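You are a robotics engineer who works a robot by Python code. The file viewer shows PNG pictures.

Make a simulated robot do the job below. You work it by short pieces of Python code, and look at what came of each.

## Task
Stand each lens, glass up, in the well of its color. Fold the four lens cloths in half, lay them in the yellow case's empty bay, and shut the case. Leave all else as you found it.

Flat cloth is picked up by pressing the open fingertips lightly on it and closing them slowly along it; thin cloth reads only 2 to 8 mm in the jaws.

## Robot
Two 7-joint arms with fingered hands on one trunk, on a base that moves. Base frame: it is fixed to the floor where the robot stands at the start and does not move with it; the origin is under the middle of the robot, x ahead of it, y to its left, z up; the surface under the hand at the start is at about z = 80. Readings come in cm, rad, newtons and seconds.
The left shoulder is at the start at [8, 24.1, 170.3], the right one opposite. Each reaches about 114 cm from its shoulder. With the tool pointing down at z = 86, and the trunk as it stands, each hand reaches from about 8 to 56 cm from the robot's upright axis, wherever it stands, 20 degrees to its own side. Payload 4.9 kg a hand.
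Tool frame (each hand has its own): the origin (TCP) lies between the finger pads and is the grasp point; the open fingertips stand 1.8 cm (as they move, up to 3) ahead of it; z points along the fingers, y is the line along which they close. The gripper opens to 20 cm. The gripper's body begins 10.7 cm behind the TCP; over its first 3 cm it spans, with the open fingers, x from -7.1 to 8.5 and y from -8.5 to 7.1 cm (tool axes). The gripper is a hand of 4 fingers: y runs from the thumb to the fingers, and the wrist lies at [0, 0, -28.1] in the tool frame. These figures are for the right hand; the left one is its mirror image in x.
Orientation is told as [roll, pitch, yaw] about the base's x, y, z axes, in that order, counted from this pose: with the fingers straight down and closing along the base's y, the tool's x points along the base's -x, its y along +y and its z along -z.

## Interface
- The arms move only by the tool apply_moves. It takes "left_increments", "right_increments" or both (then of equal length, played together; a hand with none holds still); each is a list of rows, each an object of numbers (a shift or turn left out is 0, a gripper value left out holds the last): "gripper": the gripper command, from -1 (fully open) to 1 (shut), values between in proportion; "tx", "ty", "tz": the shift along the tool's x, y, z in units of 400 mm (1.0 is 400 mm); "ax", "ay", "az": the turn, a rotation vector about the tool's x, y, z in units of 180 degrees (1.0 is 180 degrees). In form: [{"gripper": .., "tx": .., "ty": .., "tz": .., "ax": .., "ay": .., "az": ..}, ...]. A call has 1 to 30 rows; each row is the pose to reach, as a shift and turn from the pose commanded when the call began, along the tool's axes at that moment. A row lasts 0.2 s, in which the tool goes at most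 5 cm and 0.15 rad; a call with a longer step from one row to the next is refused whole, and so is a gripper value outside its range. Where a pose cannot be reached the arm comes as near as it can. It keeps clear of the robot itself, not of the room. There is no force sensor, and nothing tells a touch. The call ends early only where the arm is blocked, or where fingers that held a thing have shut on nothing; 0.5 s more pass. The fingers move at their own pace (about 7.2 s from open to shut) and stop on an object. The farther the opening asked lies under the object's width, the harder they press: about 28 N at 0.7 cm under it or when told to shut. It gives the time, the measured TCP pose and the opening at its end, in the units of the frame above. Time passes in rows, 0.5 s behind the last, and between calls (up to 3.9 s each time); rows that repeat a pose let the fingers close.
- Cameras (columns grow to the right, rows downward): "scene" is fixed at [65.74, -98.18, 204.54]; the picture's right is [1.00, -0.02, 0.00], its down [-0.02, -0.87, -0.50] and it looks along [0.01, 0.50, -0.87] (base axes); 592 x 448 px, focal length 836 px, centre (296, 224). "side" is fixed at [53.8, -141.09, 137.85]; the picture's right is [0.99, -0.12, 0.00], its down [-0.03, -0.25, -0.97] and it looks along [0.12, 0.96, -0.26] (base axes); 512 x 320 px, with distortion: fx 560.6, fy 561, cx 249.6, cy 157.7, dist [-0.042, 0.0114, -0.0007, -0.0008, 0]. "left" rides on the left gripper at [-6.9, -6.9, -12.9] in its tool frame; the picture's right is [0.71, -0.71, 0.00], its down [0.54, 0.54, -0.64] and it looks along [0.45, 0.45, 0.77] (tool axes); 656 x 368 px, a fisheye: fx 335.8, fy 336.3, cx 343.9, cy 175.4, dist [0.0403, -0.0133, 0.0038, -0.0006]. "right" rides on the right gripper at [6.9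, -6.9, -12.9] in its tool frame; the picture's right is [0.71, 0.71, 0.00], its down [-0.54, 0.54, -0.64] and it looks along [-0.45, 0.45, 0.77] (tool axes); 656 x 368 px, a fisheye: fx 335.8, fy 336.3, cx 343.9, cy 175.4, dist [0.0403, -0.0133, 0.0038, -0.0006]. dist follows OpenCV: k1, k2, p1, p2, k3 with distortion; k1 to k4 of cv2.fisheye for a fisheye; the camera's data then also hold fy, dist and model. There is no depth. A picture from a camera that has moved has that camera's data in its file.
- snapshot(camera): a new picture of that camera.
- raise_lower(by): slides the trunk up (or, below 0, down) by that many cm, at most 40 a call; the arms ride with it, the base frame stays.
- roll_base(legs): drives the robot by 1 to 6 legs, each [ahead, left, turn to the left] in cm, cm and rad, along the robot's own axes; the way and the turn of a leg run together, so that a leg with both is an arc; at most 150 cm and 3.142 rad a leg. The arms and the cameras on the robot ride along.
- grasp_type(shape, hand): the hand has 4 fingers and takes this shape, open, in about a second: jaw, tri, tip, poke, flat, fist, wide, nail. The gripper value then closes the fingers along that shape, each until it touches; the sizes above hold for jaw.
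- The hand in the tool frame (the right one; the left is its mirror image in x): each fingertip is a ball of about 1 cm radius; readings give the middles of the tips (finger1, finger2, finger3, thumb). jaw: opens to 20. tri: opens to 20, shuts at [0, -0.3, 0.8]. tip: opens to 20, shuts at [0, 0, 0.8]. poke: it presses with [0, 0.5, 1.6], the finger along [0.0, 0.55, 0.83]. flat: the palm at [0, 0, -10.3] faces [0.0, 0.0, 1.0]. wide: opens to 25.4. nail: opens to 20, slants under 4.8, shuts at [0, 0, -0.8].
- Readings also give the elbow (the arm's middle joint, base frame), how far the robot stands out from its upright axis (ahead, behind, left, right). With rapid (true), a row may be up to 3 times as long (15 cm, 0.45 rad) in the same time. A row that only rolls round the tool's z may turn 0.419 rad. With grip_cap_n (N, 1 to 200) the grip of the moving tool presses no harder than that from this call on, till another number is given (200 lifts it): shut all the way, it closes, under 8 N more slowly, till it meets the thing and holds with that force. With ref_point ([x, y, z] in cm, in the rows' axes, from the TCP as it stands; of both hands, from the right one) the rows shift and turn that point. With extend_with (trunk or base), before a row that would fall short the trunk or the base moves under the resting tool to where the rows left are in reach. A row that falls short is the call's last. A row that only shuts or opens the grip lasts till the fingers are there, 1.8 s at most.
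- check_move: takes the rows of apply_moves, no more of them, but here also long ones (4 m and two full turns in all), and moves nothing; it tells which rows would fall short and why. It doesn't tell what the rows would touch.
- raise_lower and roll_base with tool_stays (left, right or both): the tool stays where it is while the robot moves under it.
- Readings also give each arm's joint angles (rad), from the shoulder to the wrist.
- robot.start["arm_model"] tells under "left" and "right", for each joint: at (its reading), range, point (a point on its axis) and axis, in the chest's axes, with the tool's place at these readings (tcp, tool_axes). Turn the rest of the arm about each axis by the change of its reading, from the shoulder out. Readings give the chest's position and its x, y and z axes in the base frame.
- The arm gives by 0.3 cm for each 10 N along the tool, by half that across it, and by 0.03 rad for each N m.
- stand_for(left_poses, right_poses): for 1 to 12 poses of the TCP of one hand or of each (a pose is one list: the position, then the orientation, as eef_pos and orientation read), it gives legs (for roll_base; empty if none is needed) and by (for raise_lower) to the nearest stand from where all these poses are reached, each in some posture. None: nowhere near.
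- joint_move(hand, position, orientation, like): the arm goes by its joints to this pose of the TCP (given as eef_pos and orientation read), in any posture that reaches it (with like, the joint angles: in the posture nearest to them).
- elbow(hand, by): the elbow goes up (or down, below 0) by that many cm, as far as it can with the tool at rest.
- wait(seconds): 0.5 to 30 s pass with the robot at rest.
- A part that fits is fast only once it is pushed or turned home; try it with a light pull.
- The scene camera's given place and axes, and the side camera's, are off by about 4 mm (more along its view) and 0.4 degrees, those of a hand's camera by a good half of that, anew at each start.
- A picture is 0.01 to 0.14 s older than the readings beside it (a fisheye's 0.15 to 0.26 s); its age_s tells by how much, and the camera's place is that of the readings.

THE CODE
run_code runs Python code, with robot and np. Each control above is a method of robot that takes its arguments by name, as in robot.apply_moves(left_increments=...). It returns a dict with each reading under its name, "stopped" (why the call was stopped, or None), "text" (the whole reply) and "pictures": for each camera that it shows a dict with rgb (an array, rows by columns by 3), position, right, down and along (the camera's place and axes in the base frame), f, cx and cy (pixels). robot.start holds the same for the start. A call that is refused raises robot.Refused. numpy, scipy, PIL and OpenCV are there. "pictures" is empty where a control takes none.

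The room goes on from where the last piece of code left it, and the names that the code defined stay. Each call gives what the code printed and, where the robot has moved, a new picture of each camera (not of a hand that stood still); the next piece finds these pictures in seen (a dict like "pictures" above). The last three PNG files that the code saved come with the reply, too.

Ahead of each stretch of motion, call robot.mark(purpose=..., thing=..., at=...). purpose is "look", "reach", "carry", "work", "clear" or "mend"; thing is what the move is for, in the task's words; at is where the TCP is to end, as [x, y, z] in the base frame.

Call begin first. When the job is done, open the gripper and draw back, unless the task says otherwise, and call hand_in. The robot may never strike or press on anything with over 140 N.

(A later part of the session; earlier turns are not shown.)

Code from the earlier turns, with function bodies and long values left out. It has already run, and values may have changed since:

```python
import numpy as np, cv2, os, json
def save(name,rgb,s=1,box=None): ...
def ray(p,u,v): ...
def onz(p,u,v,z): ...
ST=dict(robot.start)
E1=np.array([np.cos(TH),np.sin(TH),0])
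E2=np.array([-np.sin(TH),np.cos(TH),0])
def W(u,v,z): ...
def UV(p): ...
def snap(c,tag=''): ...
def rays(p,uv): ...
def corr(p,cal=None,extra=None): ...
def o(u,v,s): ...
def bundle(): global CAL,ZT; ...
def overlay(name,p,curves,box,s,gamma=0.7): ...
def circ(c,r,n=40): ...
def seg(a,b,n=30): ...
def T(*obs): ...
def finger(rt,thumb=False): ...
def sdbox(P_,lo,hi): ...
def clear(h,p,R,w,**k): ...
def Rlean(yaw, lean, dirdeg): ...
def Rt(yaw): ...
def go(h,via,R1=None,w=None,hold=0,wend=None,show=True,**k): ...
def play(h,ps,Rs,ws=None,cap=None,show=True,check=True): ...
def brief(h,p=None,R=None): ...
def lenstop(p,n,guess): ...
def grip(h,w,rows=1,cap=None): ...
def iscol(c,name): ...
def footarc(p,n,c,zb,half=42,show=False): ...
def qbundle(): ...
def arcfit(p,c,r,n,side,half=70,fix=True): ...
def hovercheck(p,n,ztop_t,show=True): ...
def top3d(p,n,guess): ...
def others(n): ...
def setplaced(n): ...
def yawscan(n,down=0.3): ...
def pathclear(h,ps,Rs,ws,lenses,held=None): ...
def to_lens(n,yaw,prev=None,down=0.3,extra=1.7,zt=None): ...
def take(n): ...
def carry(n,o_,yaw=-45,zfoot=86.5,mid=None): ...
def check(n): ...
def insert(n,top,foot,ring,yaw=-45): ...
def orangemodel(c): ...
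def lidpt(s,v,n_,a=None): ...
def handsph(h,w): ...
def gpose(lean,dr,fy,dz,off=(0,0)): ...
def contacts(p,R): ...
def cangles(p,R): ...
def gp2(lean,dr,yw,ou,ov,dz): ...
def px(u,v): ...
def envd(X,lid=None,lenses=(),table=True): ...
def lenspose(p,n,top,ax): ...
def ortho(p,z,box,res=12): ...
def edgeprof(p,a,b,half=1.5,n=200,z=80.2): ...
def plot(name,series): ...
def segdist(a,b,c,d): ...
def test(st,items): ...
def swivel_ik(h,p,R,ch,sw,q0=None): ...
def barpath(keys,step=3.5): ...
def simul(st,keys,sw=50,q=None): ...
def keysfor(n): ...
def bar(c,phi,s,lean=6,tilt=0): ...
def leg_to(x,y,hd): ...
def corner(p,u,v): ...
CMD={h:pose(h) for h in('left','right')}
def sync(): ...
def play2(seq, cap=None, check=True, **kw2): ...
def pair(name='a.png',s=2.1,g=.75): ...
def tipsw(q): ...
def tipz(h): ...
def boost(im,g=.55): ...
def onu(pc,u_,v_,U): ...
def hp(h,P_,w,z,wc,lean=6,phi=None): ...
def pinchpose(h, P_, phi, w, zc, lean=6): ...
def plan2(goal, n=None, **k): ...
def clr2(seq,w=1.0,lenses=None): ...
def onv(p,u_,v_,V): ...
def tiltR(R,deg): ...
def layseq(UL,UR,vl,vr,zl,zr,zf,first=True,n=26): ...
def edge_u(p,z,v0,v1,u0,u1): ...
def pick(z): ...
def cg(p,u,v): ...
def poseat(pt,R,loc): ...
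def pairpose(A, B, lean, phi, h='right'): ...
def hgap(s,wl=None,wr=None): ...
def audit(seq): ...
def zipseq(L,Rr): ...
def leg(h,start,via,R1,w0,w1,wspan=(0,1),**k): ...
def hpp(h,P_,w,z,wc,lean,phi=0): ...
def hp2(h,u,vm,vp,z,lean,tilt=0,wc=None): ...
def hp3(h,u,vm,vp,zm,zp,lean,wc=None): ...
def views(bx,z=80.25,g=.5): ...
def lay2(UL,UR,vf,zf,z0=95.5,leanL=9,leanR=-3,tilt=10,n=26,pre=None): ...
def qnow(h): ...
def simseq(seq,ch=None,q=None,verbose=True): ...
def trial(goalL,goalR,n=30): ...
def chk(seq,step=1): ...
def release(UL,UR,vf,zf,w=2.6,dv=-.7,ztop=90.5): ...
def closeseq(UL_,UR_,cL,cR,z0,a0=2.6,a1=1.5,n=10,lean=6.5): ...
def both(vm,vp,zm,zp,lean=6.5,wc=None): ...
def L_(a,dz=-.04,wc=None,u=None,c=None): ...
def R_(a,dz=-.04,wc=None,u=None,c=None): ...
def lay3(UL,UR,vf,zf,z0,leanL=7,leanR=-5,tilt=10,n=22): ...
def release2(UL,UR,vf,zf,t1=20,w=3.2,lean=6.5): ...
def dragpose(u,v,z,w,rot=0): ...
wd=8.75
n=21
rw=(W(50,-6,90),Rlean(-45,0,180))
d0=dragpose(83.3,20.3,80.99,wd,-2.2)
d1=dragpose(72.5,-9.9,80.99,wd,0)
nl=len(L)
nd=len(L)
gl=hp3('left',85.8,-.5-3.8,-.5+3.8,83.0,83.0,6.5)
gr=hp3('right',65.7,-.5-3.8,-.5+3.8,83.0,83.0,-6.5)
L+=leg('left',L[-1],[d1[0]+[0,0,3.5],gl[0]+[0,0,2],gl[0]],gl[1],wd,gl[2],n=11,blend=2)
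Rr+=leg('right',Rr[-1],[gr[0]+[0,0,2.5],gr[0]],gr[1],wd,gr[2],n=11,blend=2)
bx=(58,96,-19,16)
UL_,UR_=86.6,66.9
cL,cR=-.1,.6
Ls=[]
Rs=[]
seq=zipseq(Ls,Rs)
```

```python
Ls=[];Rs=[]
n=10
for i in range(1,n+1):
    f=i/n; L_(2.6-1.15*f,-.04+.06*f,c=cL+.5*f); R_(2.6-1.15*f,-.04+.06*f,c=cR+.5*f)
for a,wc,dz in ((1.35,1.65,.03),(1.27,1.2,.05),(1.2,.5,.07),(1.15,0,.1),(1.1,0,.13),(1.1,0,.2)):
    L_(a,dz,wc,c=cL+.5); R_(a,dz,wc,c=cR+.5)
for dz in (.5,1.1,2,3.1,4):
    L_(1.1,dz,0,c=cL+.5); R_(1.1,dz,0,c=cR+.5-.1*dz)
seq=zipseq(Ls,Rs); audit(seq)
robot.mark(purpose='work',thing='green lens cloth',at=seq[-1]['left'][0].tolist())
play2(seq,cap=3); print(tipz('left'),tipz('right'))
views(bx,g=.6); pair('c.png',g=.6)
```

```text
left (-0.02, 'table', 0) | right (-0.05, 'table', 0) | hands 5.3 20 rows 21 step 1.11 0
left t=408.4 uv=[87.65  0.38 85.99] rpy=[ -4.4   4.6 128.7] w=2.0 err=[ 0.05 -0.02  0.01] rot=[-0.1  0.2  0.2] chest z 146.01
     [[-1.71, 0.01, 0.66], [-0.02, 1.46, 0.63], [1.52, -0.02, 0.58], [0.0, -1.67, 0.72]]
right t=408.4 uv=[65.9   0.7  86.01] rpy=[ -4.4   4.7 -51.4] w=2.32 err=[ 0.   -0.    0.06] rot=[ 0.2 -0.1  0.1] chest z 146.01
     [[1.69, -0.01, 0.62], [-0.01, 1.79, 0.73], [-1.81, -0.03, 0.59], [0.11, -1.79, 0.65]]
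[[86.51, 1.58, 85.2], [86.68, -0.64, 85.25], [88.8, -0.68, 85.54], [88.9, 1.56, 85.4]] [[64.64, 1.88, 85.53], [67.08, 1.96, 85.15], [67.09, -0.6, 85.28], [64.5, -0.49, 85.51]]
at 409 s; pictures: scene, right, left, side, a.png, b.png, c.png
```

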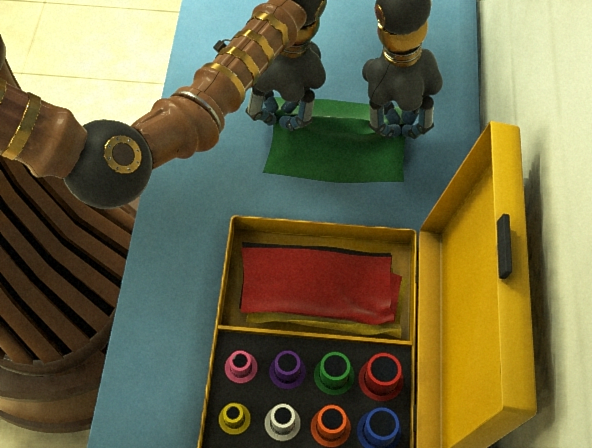

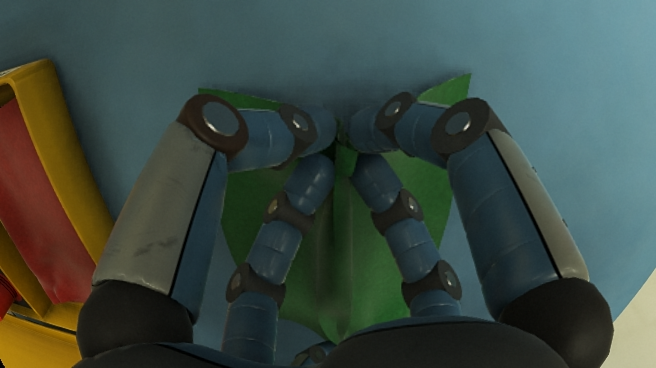

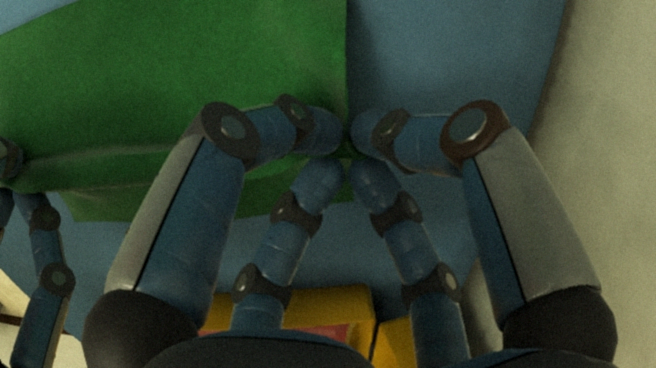

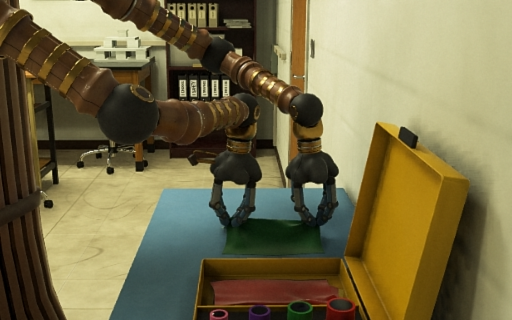

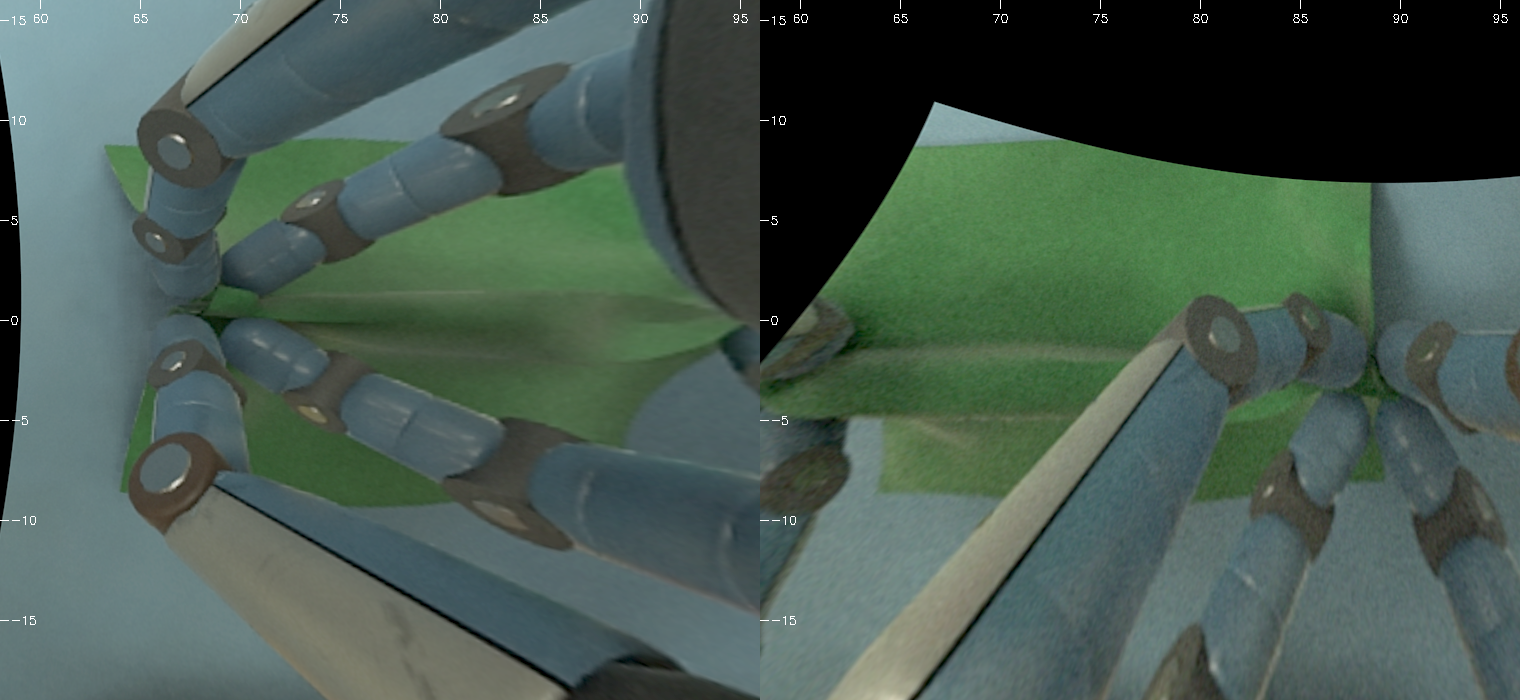

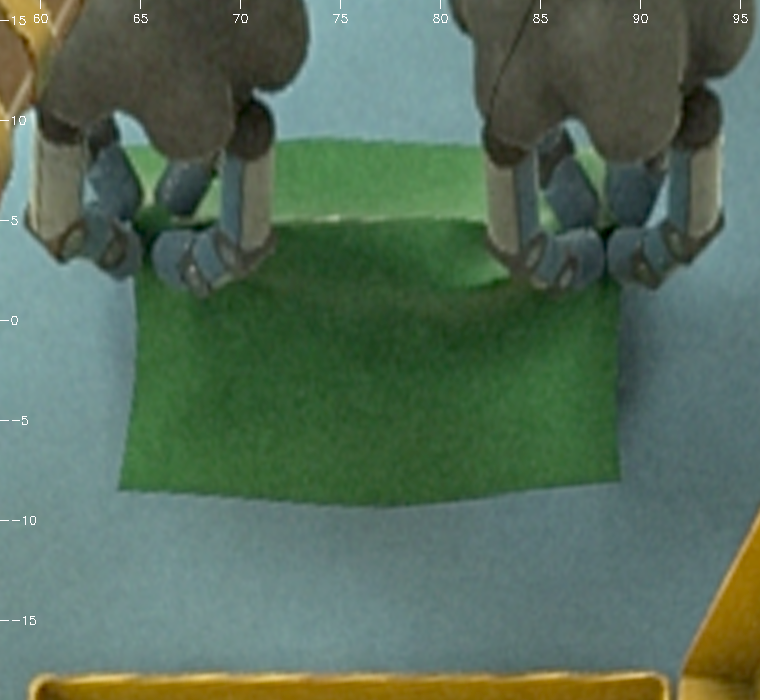

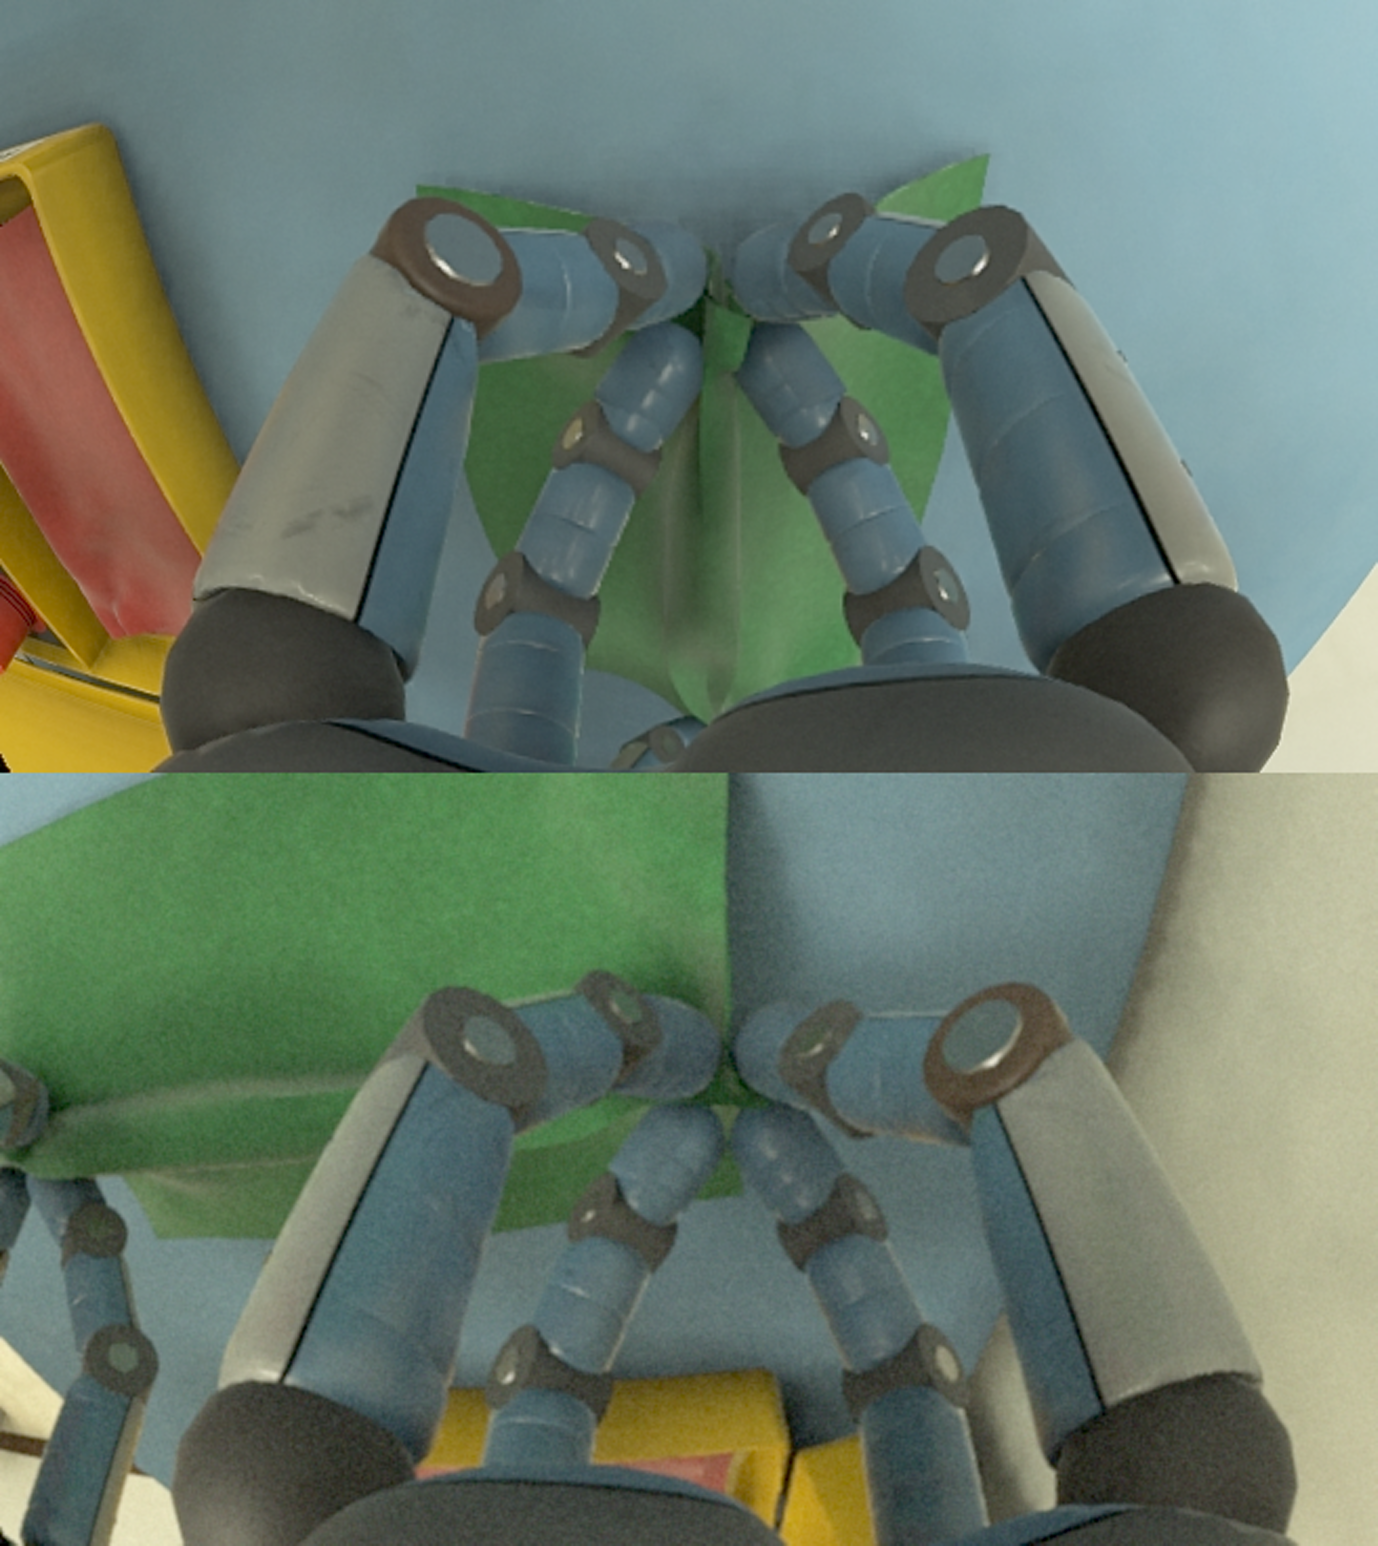

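```python
RL,RR=CMD['left'][1],CMD['right'][1]
seq=plan2({'left':([W(87.3,-.5,92),W(86.3,-7,94.2)],RL,0),'right':([W(65.4,-.3,92),W(64.35,-7,94.2)],RR,0)},n=12,blend=4)
audit([{h:(p,R,2.2) for h,(p,R,w) in s.items()} for s in seq])
robot.mark(purpose='work',thing='green lens cloth',at=W(86.3,-7,94.2).tolist())
play2(seq,cap=3); print(tipz('left'),tipz('right'))
pair('c.png',g=.6)
ps=snap('scene'); save('b.png',boost(ps['rgb'],.7),4,(210,60,470,260))
sd=snap('side'); save('a.png',boost(sd['rgb'],.6),6,(195,170,365,275))
```

```text
left (4.31, 'table', 0) | right (4.29, 'table', 0) | hands 5.4 0 rows 12 step 1.31 0
STOPPED stopped in row 11 (left hand): the held thing left the tool; the commanded pose is now the measured one time_s: 411.3
left_eef_pos: [85.39, -15.21, 93.81]
left_orientation: [-0.077, 0.08, 2.246]
left_gripper_width: 0.0
left_shape: jaw
left_fingertips: [[-1.24, -0.01, 1.05], [-0.06, 1.24, 1.15], [1.12, 0.02, 1.09], [-0.01, -1.05, 1.04]]
left_joint angles: [0.902, 1.159, -1.728, 1.705, 1.031, -1.438, -1.15]
left_elbow: [67.1, 23.7, 127.5]
right_eef_pos: [63.6, -12.8, 93.85]
right_orientation: [-0.077, 0.082, -0.897]
right_gripper_width: 0.0
right_shape: jaw
right_fingertips: [[1.24, 0.05, 1.11], [0.04, 1.23, 1.03], [-1.55, 0.04, 1.07], [-0.01, -1.21, 1.06]]
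right_joint angles: [0.033, 0.955, -1.46
left t=411.3 uv=[86.54 -5.75 93.81] rpy=[ -4.4   4.6 128.7] w=0.0 err=[0. 0. 0.] rot=[0. 0. 0.] chest z 145.92
     [[-1.24, -0.01, 1.05], [-0.06, 1.24, 1.15], [1.12, 0.02, 1.09], [-0.01, -1.05, 1.04]]
right t=411.3 uv=[64.62 -5.74 93.85] rpy=[ -4.4   4.7 -51.4] w=0.0 err=[0. 0. 0.] rot=[0. 0. 0.] chest z 145.92
     [[1.24, 0.05, 1.11], [0.04, 1.23, 1.03], [-1.55, 0.04, 1.07], [-0.01, -1.21, 1.06]]
[[85.79, -4.87, 92.67], [85.76, -6.59, 92.57], [87.44, -6.55, 92.81], [87.39, -5.0, 92.86]] [[63.66, -4.83, 92.84], [65.34, -4.84, 92.74], [65.62, -6.81, 92.66], [63.66, -6.6, 92.89]]
at 412 s; pictures: scene, right, left, side, c.png, b.png, a.png
```

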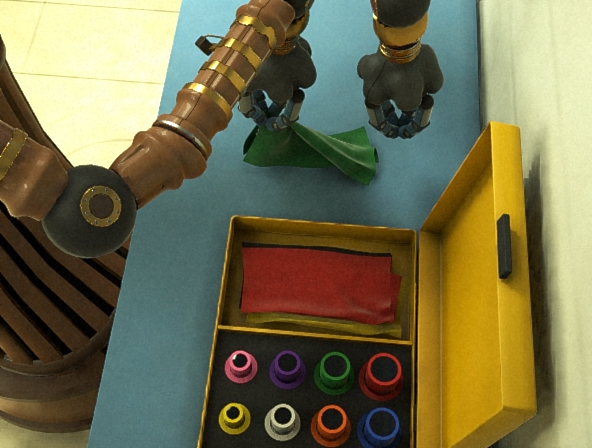

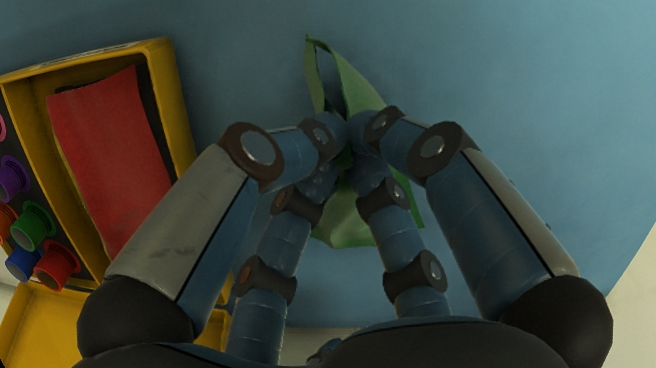

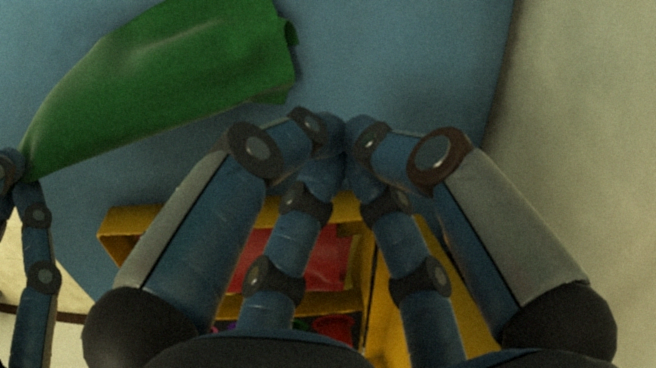

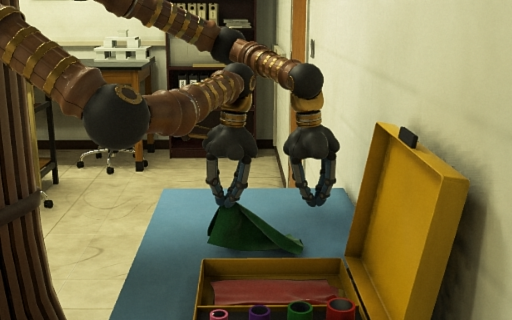

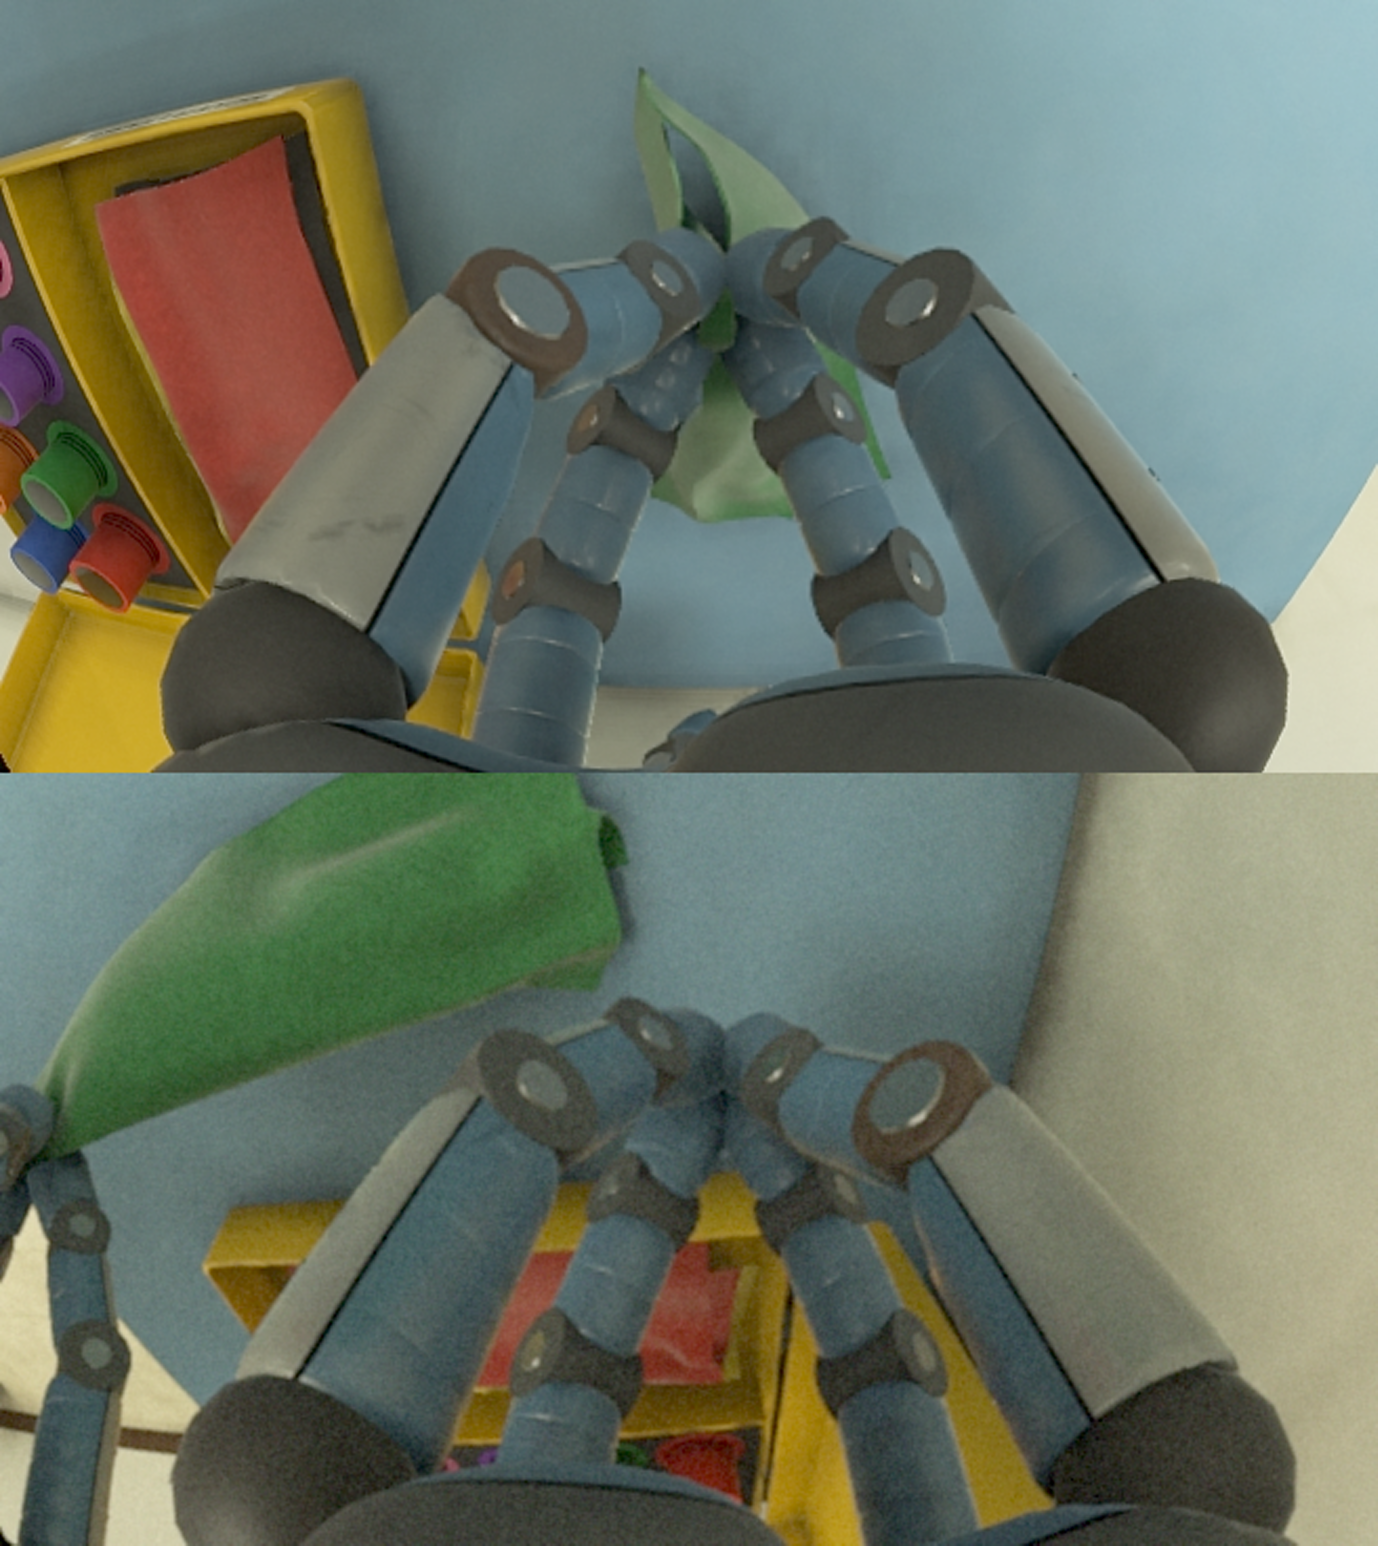

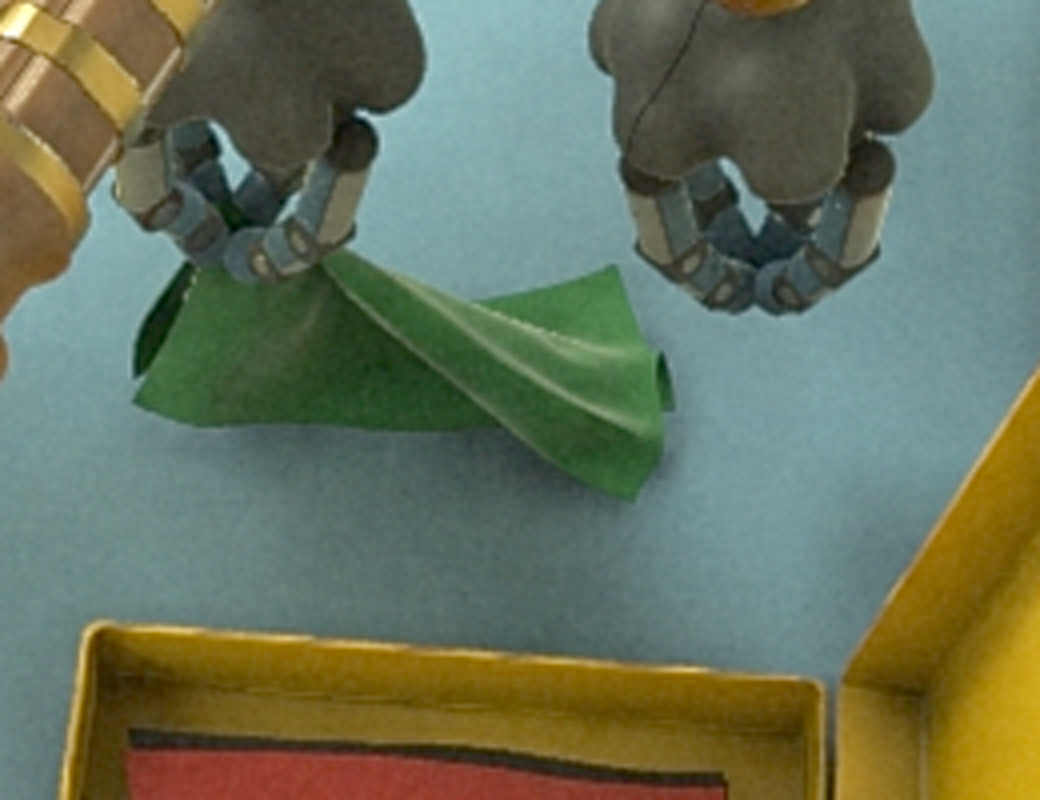

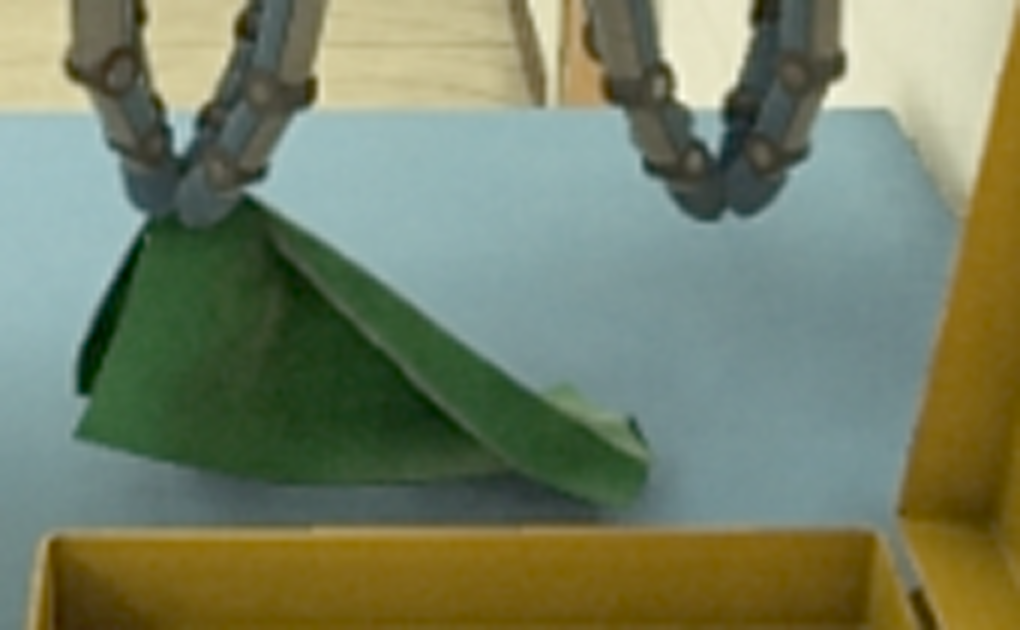

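```python
ps,sd,pl,pr=snap('scene'),snap('side'),snap('left'),snap('right')
save('a.png',boost(ps['rgb'],.6),9,(290,110,400,200))
save('b.png',boost(pl['rgb'],.55),6,(130,0,330,140))
save('c.png',boost(sd['rgb'],.55),12,(235,205,320,265))
print(ST['left_gripper_width'],ST['right_gripper_width'])
```

```text
0.0 0.0
at 412 s; pictures: a.png, b.png, c.png
```

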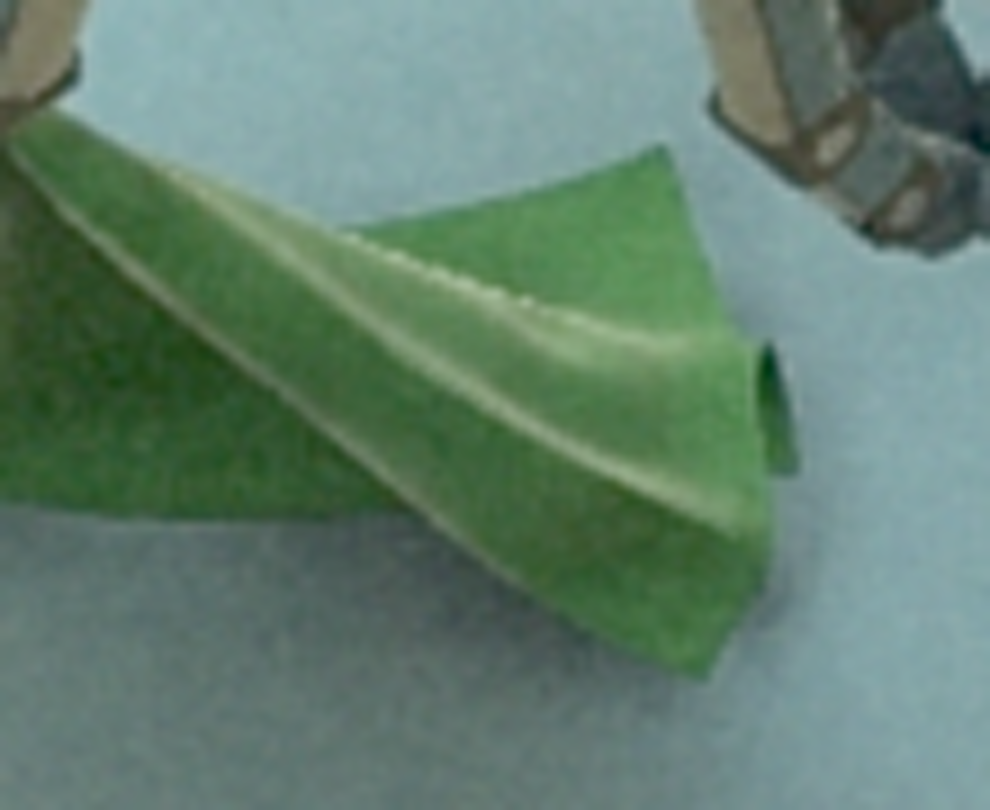

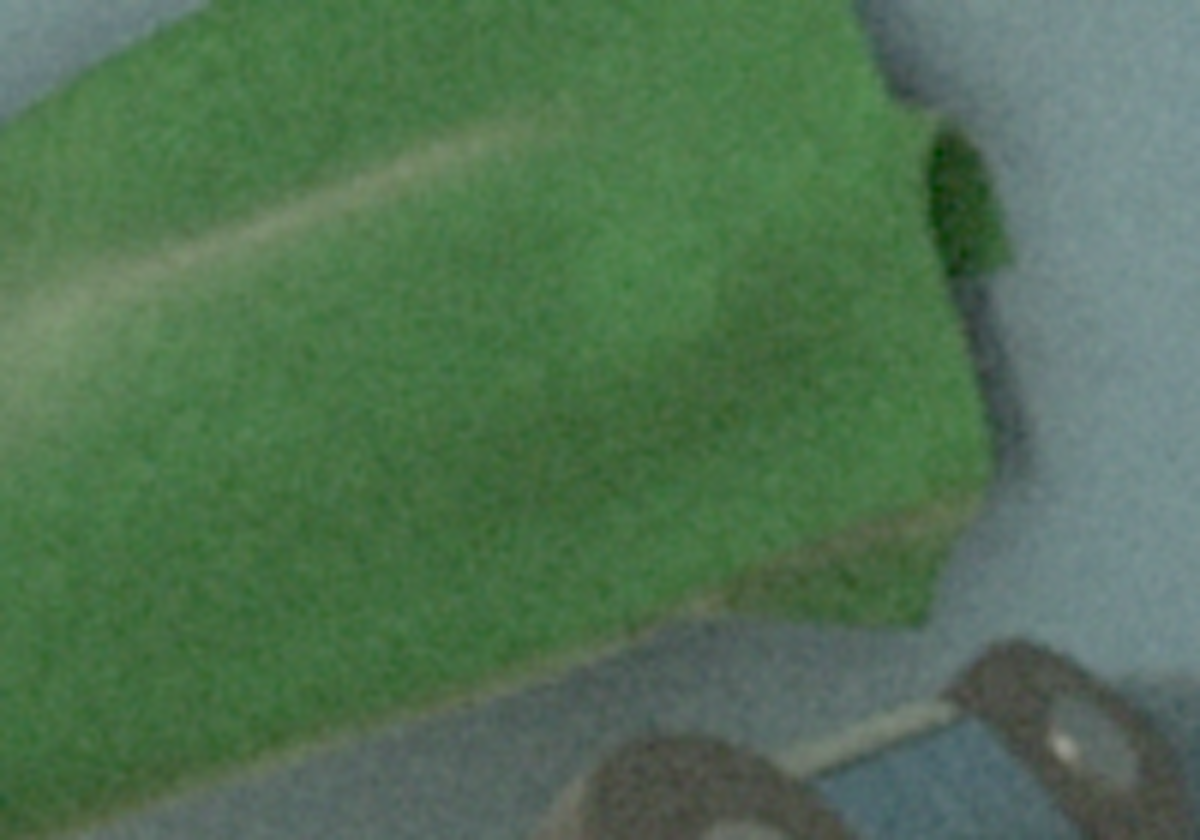

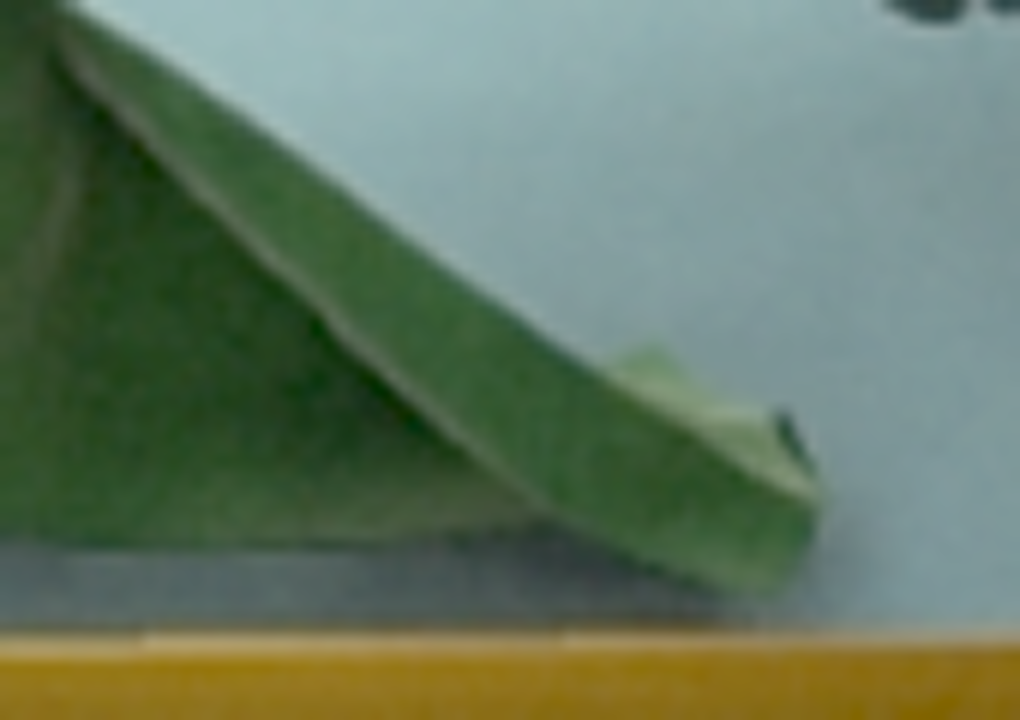

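```python
S_=lambda x,y:(ps,290+(x+.5)/9-.5,110+(y+.5)/9-.5)
Lf=lambda x,y:(pl,130+(x+.5)/6-.5,(y+.5)/6-.5)
D_=lambda x,y:(sd,235+(x+.5)/12-.5,205+(y+.5)/12-.5)
print('+v corner',T(S_(665,146),D_(657,343)))
print('curl top',T(S_(768,343),Lf(945,125),D_(783,410)))
print('bottom corner',T(S_(798,472),Lf(1012,262)))
print('shoulder',T(S_(772,540),Lf(990,480),D_(818,505)))
print('-v tip',T(S_(706,680),Lf(927,625),D_(772,592)))
```

```text
+v corner (array([81.27,  3.22, 80.64]), [0.05, 0.05])
curl top (array([83.63, -1.94, 81.24]), [0.03, 0.2, 0.17])
bottom corner (array([84.47, -4.2 , 80.06]), [0.07, 0.07])
shoulder (array([83.88, -6.8 , 81.29]), [0.07, 0.2, 0.2])
-v tip (array([82.76, -9.47, 80.44]), [0.08, 0.21, 0.25])
at 412 s; pictures: none, as the robot has not moved
```

```python
def sect(U,*curves):
    # each curve: list of (pic,u,v) along the same 3-D line; intersect at table-u = U
    A=[];b=[]
    for cv_ in curves:
        pc=corr(cv_[0][0]); rs=[ray(pc,c[1],c[2]) for c in cv_]; o_=UV(rs[0][0]); ds=[UV(r[1]) for r in rs]
        us=[(o_+d*(82.5-o_[2])/d[2])[0] for d in ds]; i=int(np.clip(np.searchsorted(us,U)-1,0,len(ds)-2))
        n_=np.cross(ds[i],ds[i+1]); n_/=np.linalg.norm(n_); A.append(n_[1:]); b.append(n_@o_-n_[0]*U)
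    x=np.linalg.lstsq(np.array(A),np.array(b),rcond=None)[0]; return x.round(2),(np.array(A)@x-b).round(2)
for U in (78,79,80,81,82):
    print(U,'tip',sect(U,[S_(420,510),S_(520,585),S_(600,630),S_(706,680)],[D_(440,425),D_(540,515),D_(640,565),D_(740,592)]),
      'shoulder',sect(U,[S_(400,355),S_(500,415),S_(600,468),S_(720,528)],[D_(500,305),D_(600,372),D_(700,430),D_(818,505)],[Lf(100,815),Lf(400,715),Lf(720,600),Lf(985,495)]),
      'roof',sect(U,[S_(350,237),S_(480,285),S_(620,338)],[Lf(100,285),Lf(300,215),Lf(560,115)]))
```

```text
78 tip (array([-7.52, 81.34]), array([0., 0.])) shoulder (array([-7.08, 85.31]), array([ 0.15, -0.14, -0.08])) roof (array([-1.52, 81.74]), array([-0., -0.]))
79 tip (array([-8.07, 81.02]), array([ 0., -0.])) shoulder (array([-7.12, 84.6 ]), array([ 0.15, -0.14, -0.08])) roof (array([-1.4 , 81.08]), array([-0.,  0.]))
80 tip (array([-8.34, 80.6 ]), array([0., 0.])) shoulder (array([-7.16, 83.95]), array([ 0.13, -0.12, -0.07])) roof (array([-1.28, 80.42]), array([-0.,  0.]))
81 tip (array([-8.79, 80.5 ]), array([0., 0.])) shoulder (array([-7.17, 83.3 ]), array([ 0.1 , -0.09, -0.05])) roof (array([-1.16, 79.76]), array([-0., -0.]))
82 tip (array([-9.15, 80.36]), array([0., 0.])) shoulder (array([-7.14, 82.6 ]), array([ 0.08, -0.07, -0.04])) roof (array([-1.04, 79.1 ]), array([ 0., -0.]))
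at 412 s; pictures: none, as the robot has not moved
```

```python
for q in [(665,146),(560,185),(480,205),(340,232),(700,260),(730,335)]:
    o_=S_(*q); print(q,UV(onz(corr(ps),o_[1],o_[2],80.4)).round(1))
def fpose(u,v,z,w,lean,tilt):
    R=tiltR(Rlean(-225,lean,180),tilt); return (W(u,v,z)-R@np.array([0,w/2+1,.8]),R,w)
sync()
f0=fpose(80.0,.6,81.02,2.0,3,4); print([UV(f0[0]+f0[1]@np.array(t)).round(1) for t in [(-2,0,.8),(0,2,.8),(2,0,.8),(0,-2,.8)]])
L=leg('left',CMD['left'],[f0[0]+[0,0,5]+1.5*E1,f0[0]+[0,0,.8]],f0[1],2,2,n=9,blend=3)
L+=[(f0[0]+[0,0,.2],f0[1],2),f0,f0]; nl=len(L)
f1=fpose(80.2,9.8,81.02,2.0,3,4)
L+=leg('left',f0,[f1[0]],f1[1],2,2,n=12)
pr0,RR=CMD['right']
Rr=[(pr0,RR,0)]*nl+leg('right',CMD['right'],[pr0+6.3*E2],RR,0,0,n=12)
seq=zipseq(L,Rr); audit(seq); simseq(seq)
```

```text
(665, 146) [81.3  3.4 80.4]
(560, 185) [79.2  2.2 80.4]
(480, 205) [77.6  1.5 80.4]
(340, 232) [74.8  0.6 80.4]
(700, 260) [82.2  0.6 80.4]
(730, 335) [82.9 -1.2 80.4]
[array([80. ,  3.4, 81.2]), array([80. ,  0.6, 81. ]), array([82.8,  0.6, 81.2]), array([82.8,  3.4, 81.4])]
left (-0.03, 'table', 10) | right (9, None, None) | hands 4.1 9 rows 24 step 2.1 0.013
err {'left': np.float64(0.0), 'right': np.float64(0.0)} gap 14.1 lim {'left': np.float64(0.57), 'right': np.float64(0.3)}
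   left [ 1.19  1.11 -1.98  1.69  0.95 -1.3  -1.32] elbow [ 57.  40. 124.] shoulder [ 28.  13. 146.]
   right [-0.11  0.97 -1.42  1.49  1.06 -1.68  0.42] elbow [ 49. -37. 121.] shoulder [ 12. -32. 146.]
at 412 s; pictures: none, as the robot has not moved
```

```python
f0=fpose(79.9,.5,81.02,2.0,5,4); f1=fpose(80.1,9.8,81.02,2.0,5,4)
L=leg('left',CMD['left'],[f0[0]+[0,0,5]+1.5*E1,f0[0]+[0,0,.8]],f0[1],2,2,n=9,blend=3)
L+=[(f0[0]+[0,0,.2],f0[1],2),f0,f0]; nl=len(L)
L+=leg('left',f0,[f1[0]],f1[1],2,2,n=12)
seq=zipseq(L,Rr); audit(seq)
robot.mark(purpose='mend',thing='green lens cloth',at=f1[0].tolist())
play2(seq); print(tipz('left'))
views(bx,g=.6)
sd=snap('side'); save('c.png',boost(sd['rgb'],.6),6,(195,170,365,275))
```

```text
left (-0.03, 'table', 10) | right (9, None, None) | hands 3.2 10 rows 24 step 2.09 0.011
left t=417.8 uv=[81.38 11.04 82.13] rpy=[ -6.4   0.8 128.5] w=2.0 err=[-0.06 -0.11  0.09] rot=[-0.  -0.1  0. ] chest z 146.0
     [[-2.07, 0.01, 0.8], [-0.17, 2.03, 0.79], [2.02, 0.05, 0.78], [0.0, -2.01, 0.93]]
right t=417.8 uv=[64.61  0.5  93.86] rpy=[ -4.4   4.7 -51.4] w=0.0 err=[-0.02 -0.05  0.01] rot=[0. 0. 0.] chest z 146.0
     [[1.17, 0.33, 1.02], [0.11, 1.2, 1.19], [-1.42, -0.19, 1.0], [0.04, -0.95, 0.92]]
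[[79.99, 12.55, 81.3], [79.9, 9.79, 81.12], [82.84, 9.62, 81.38], [82.88, 12.51, 81.43]]
at 418 s; pictures: scene, right, left, side, a.png, b.png, c.png
```

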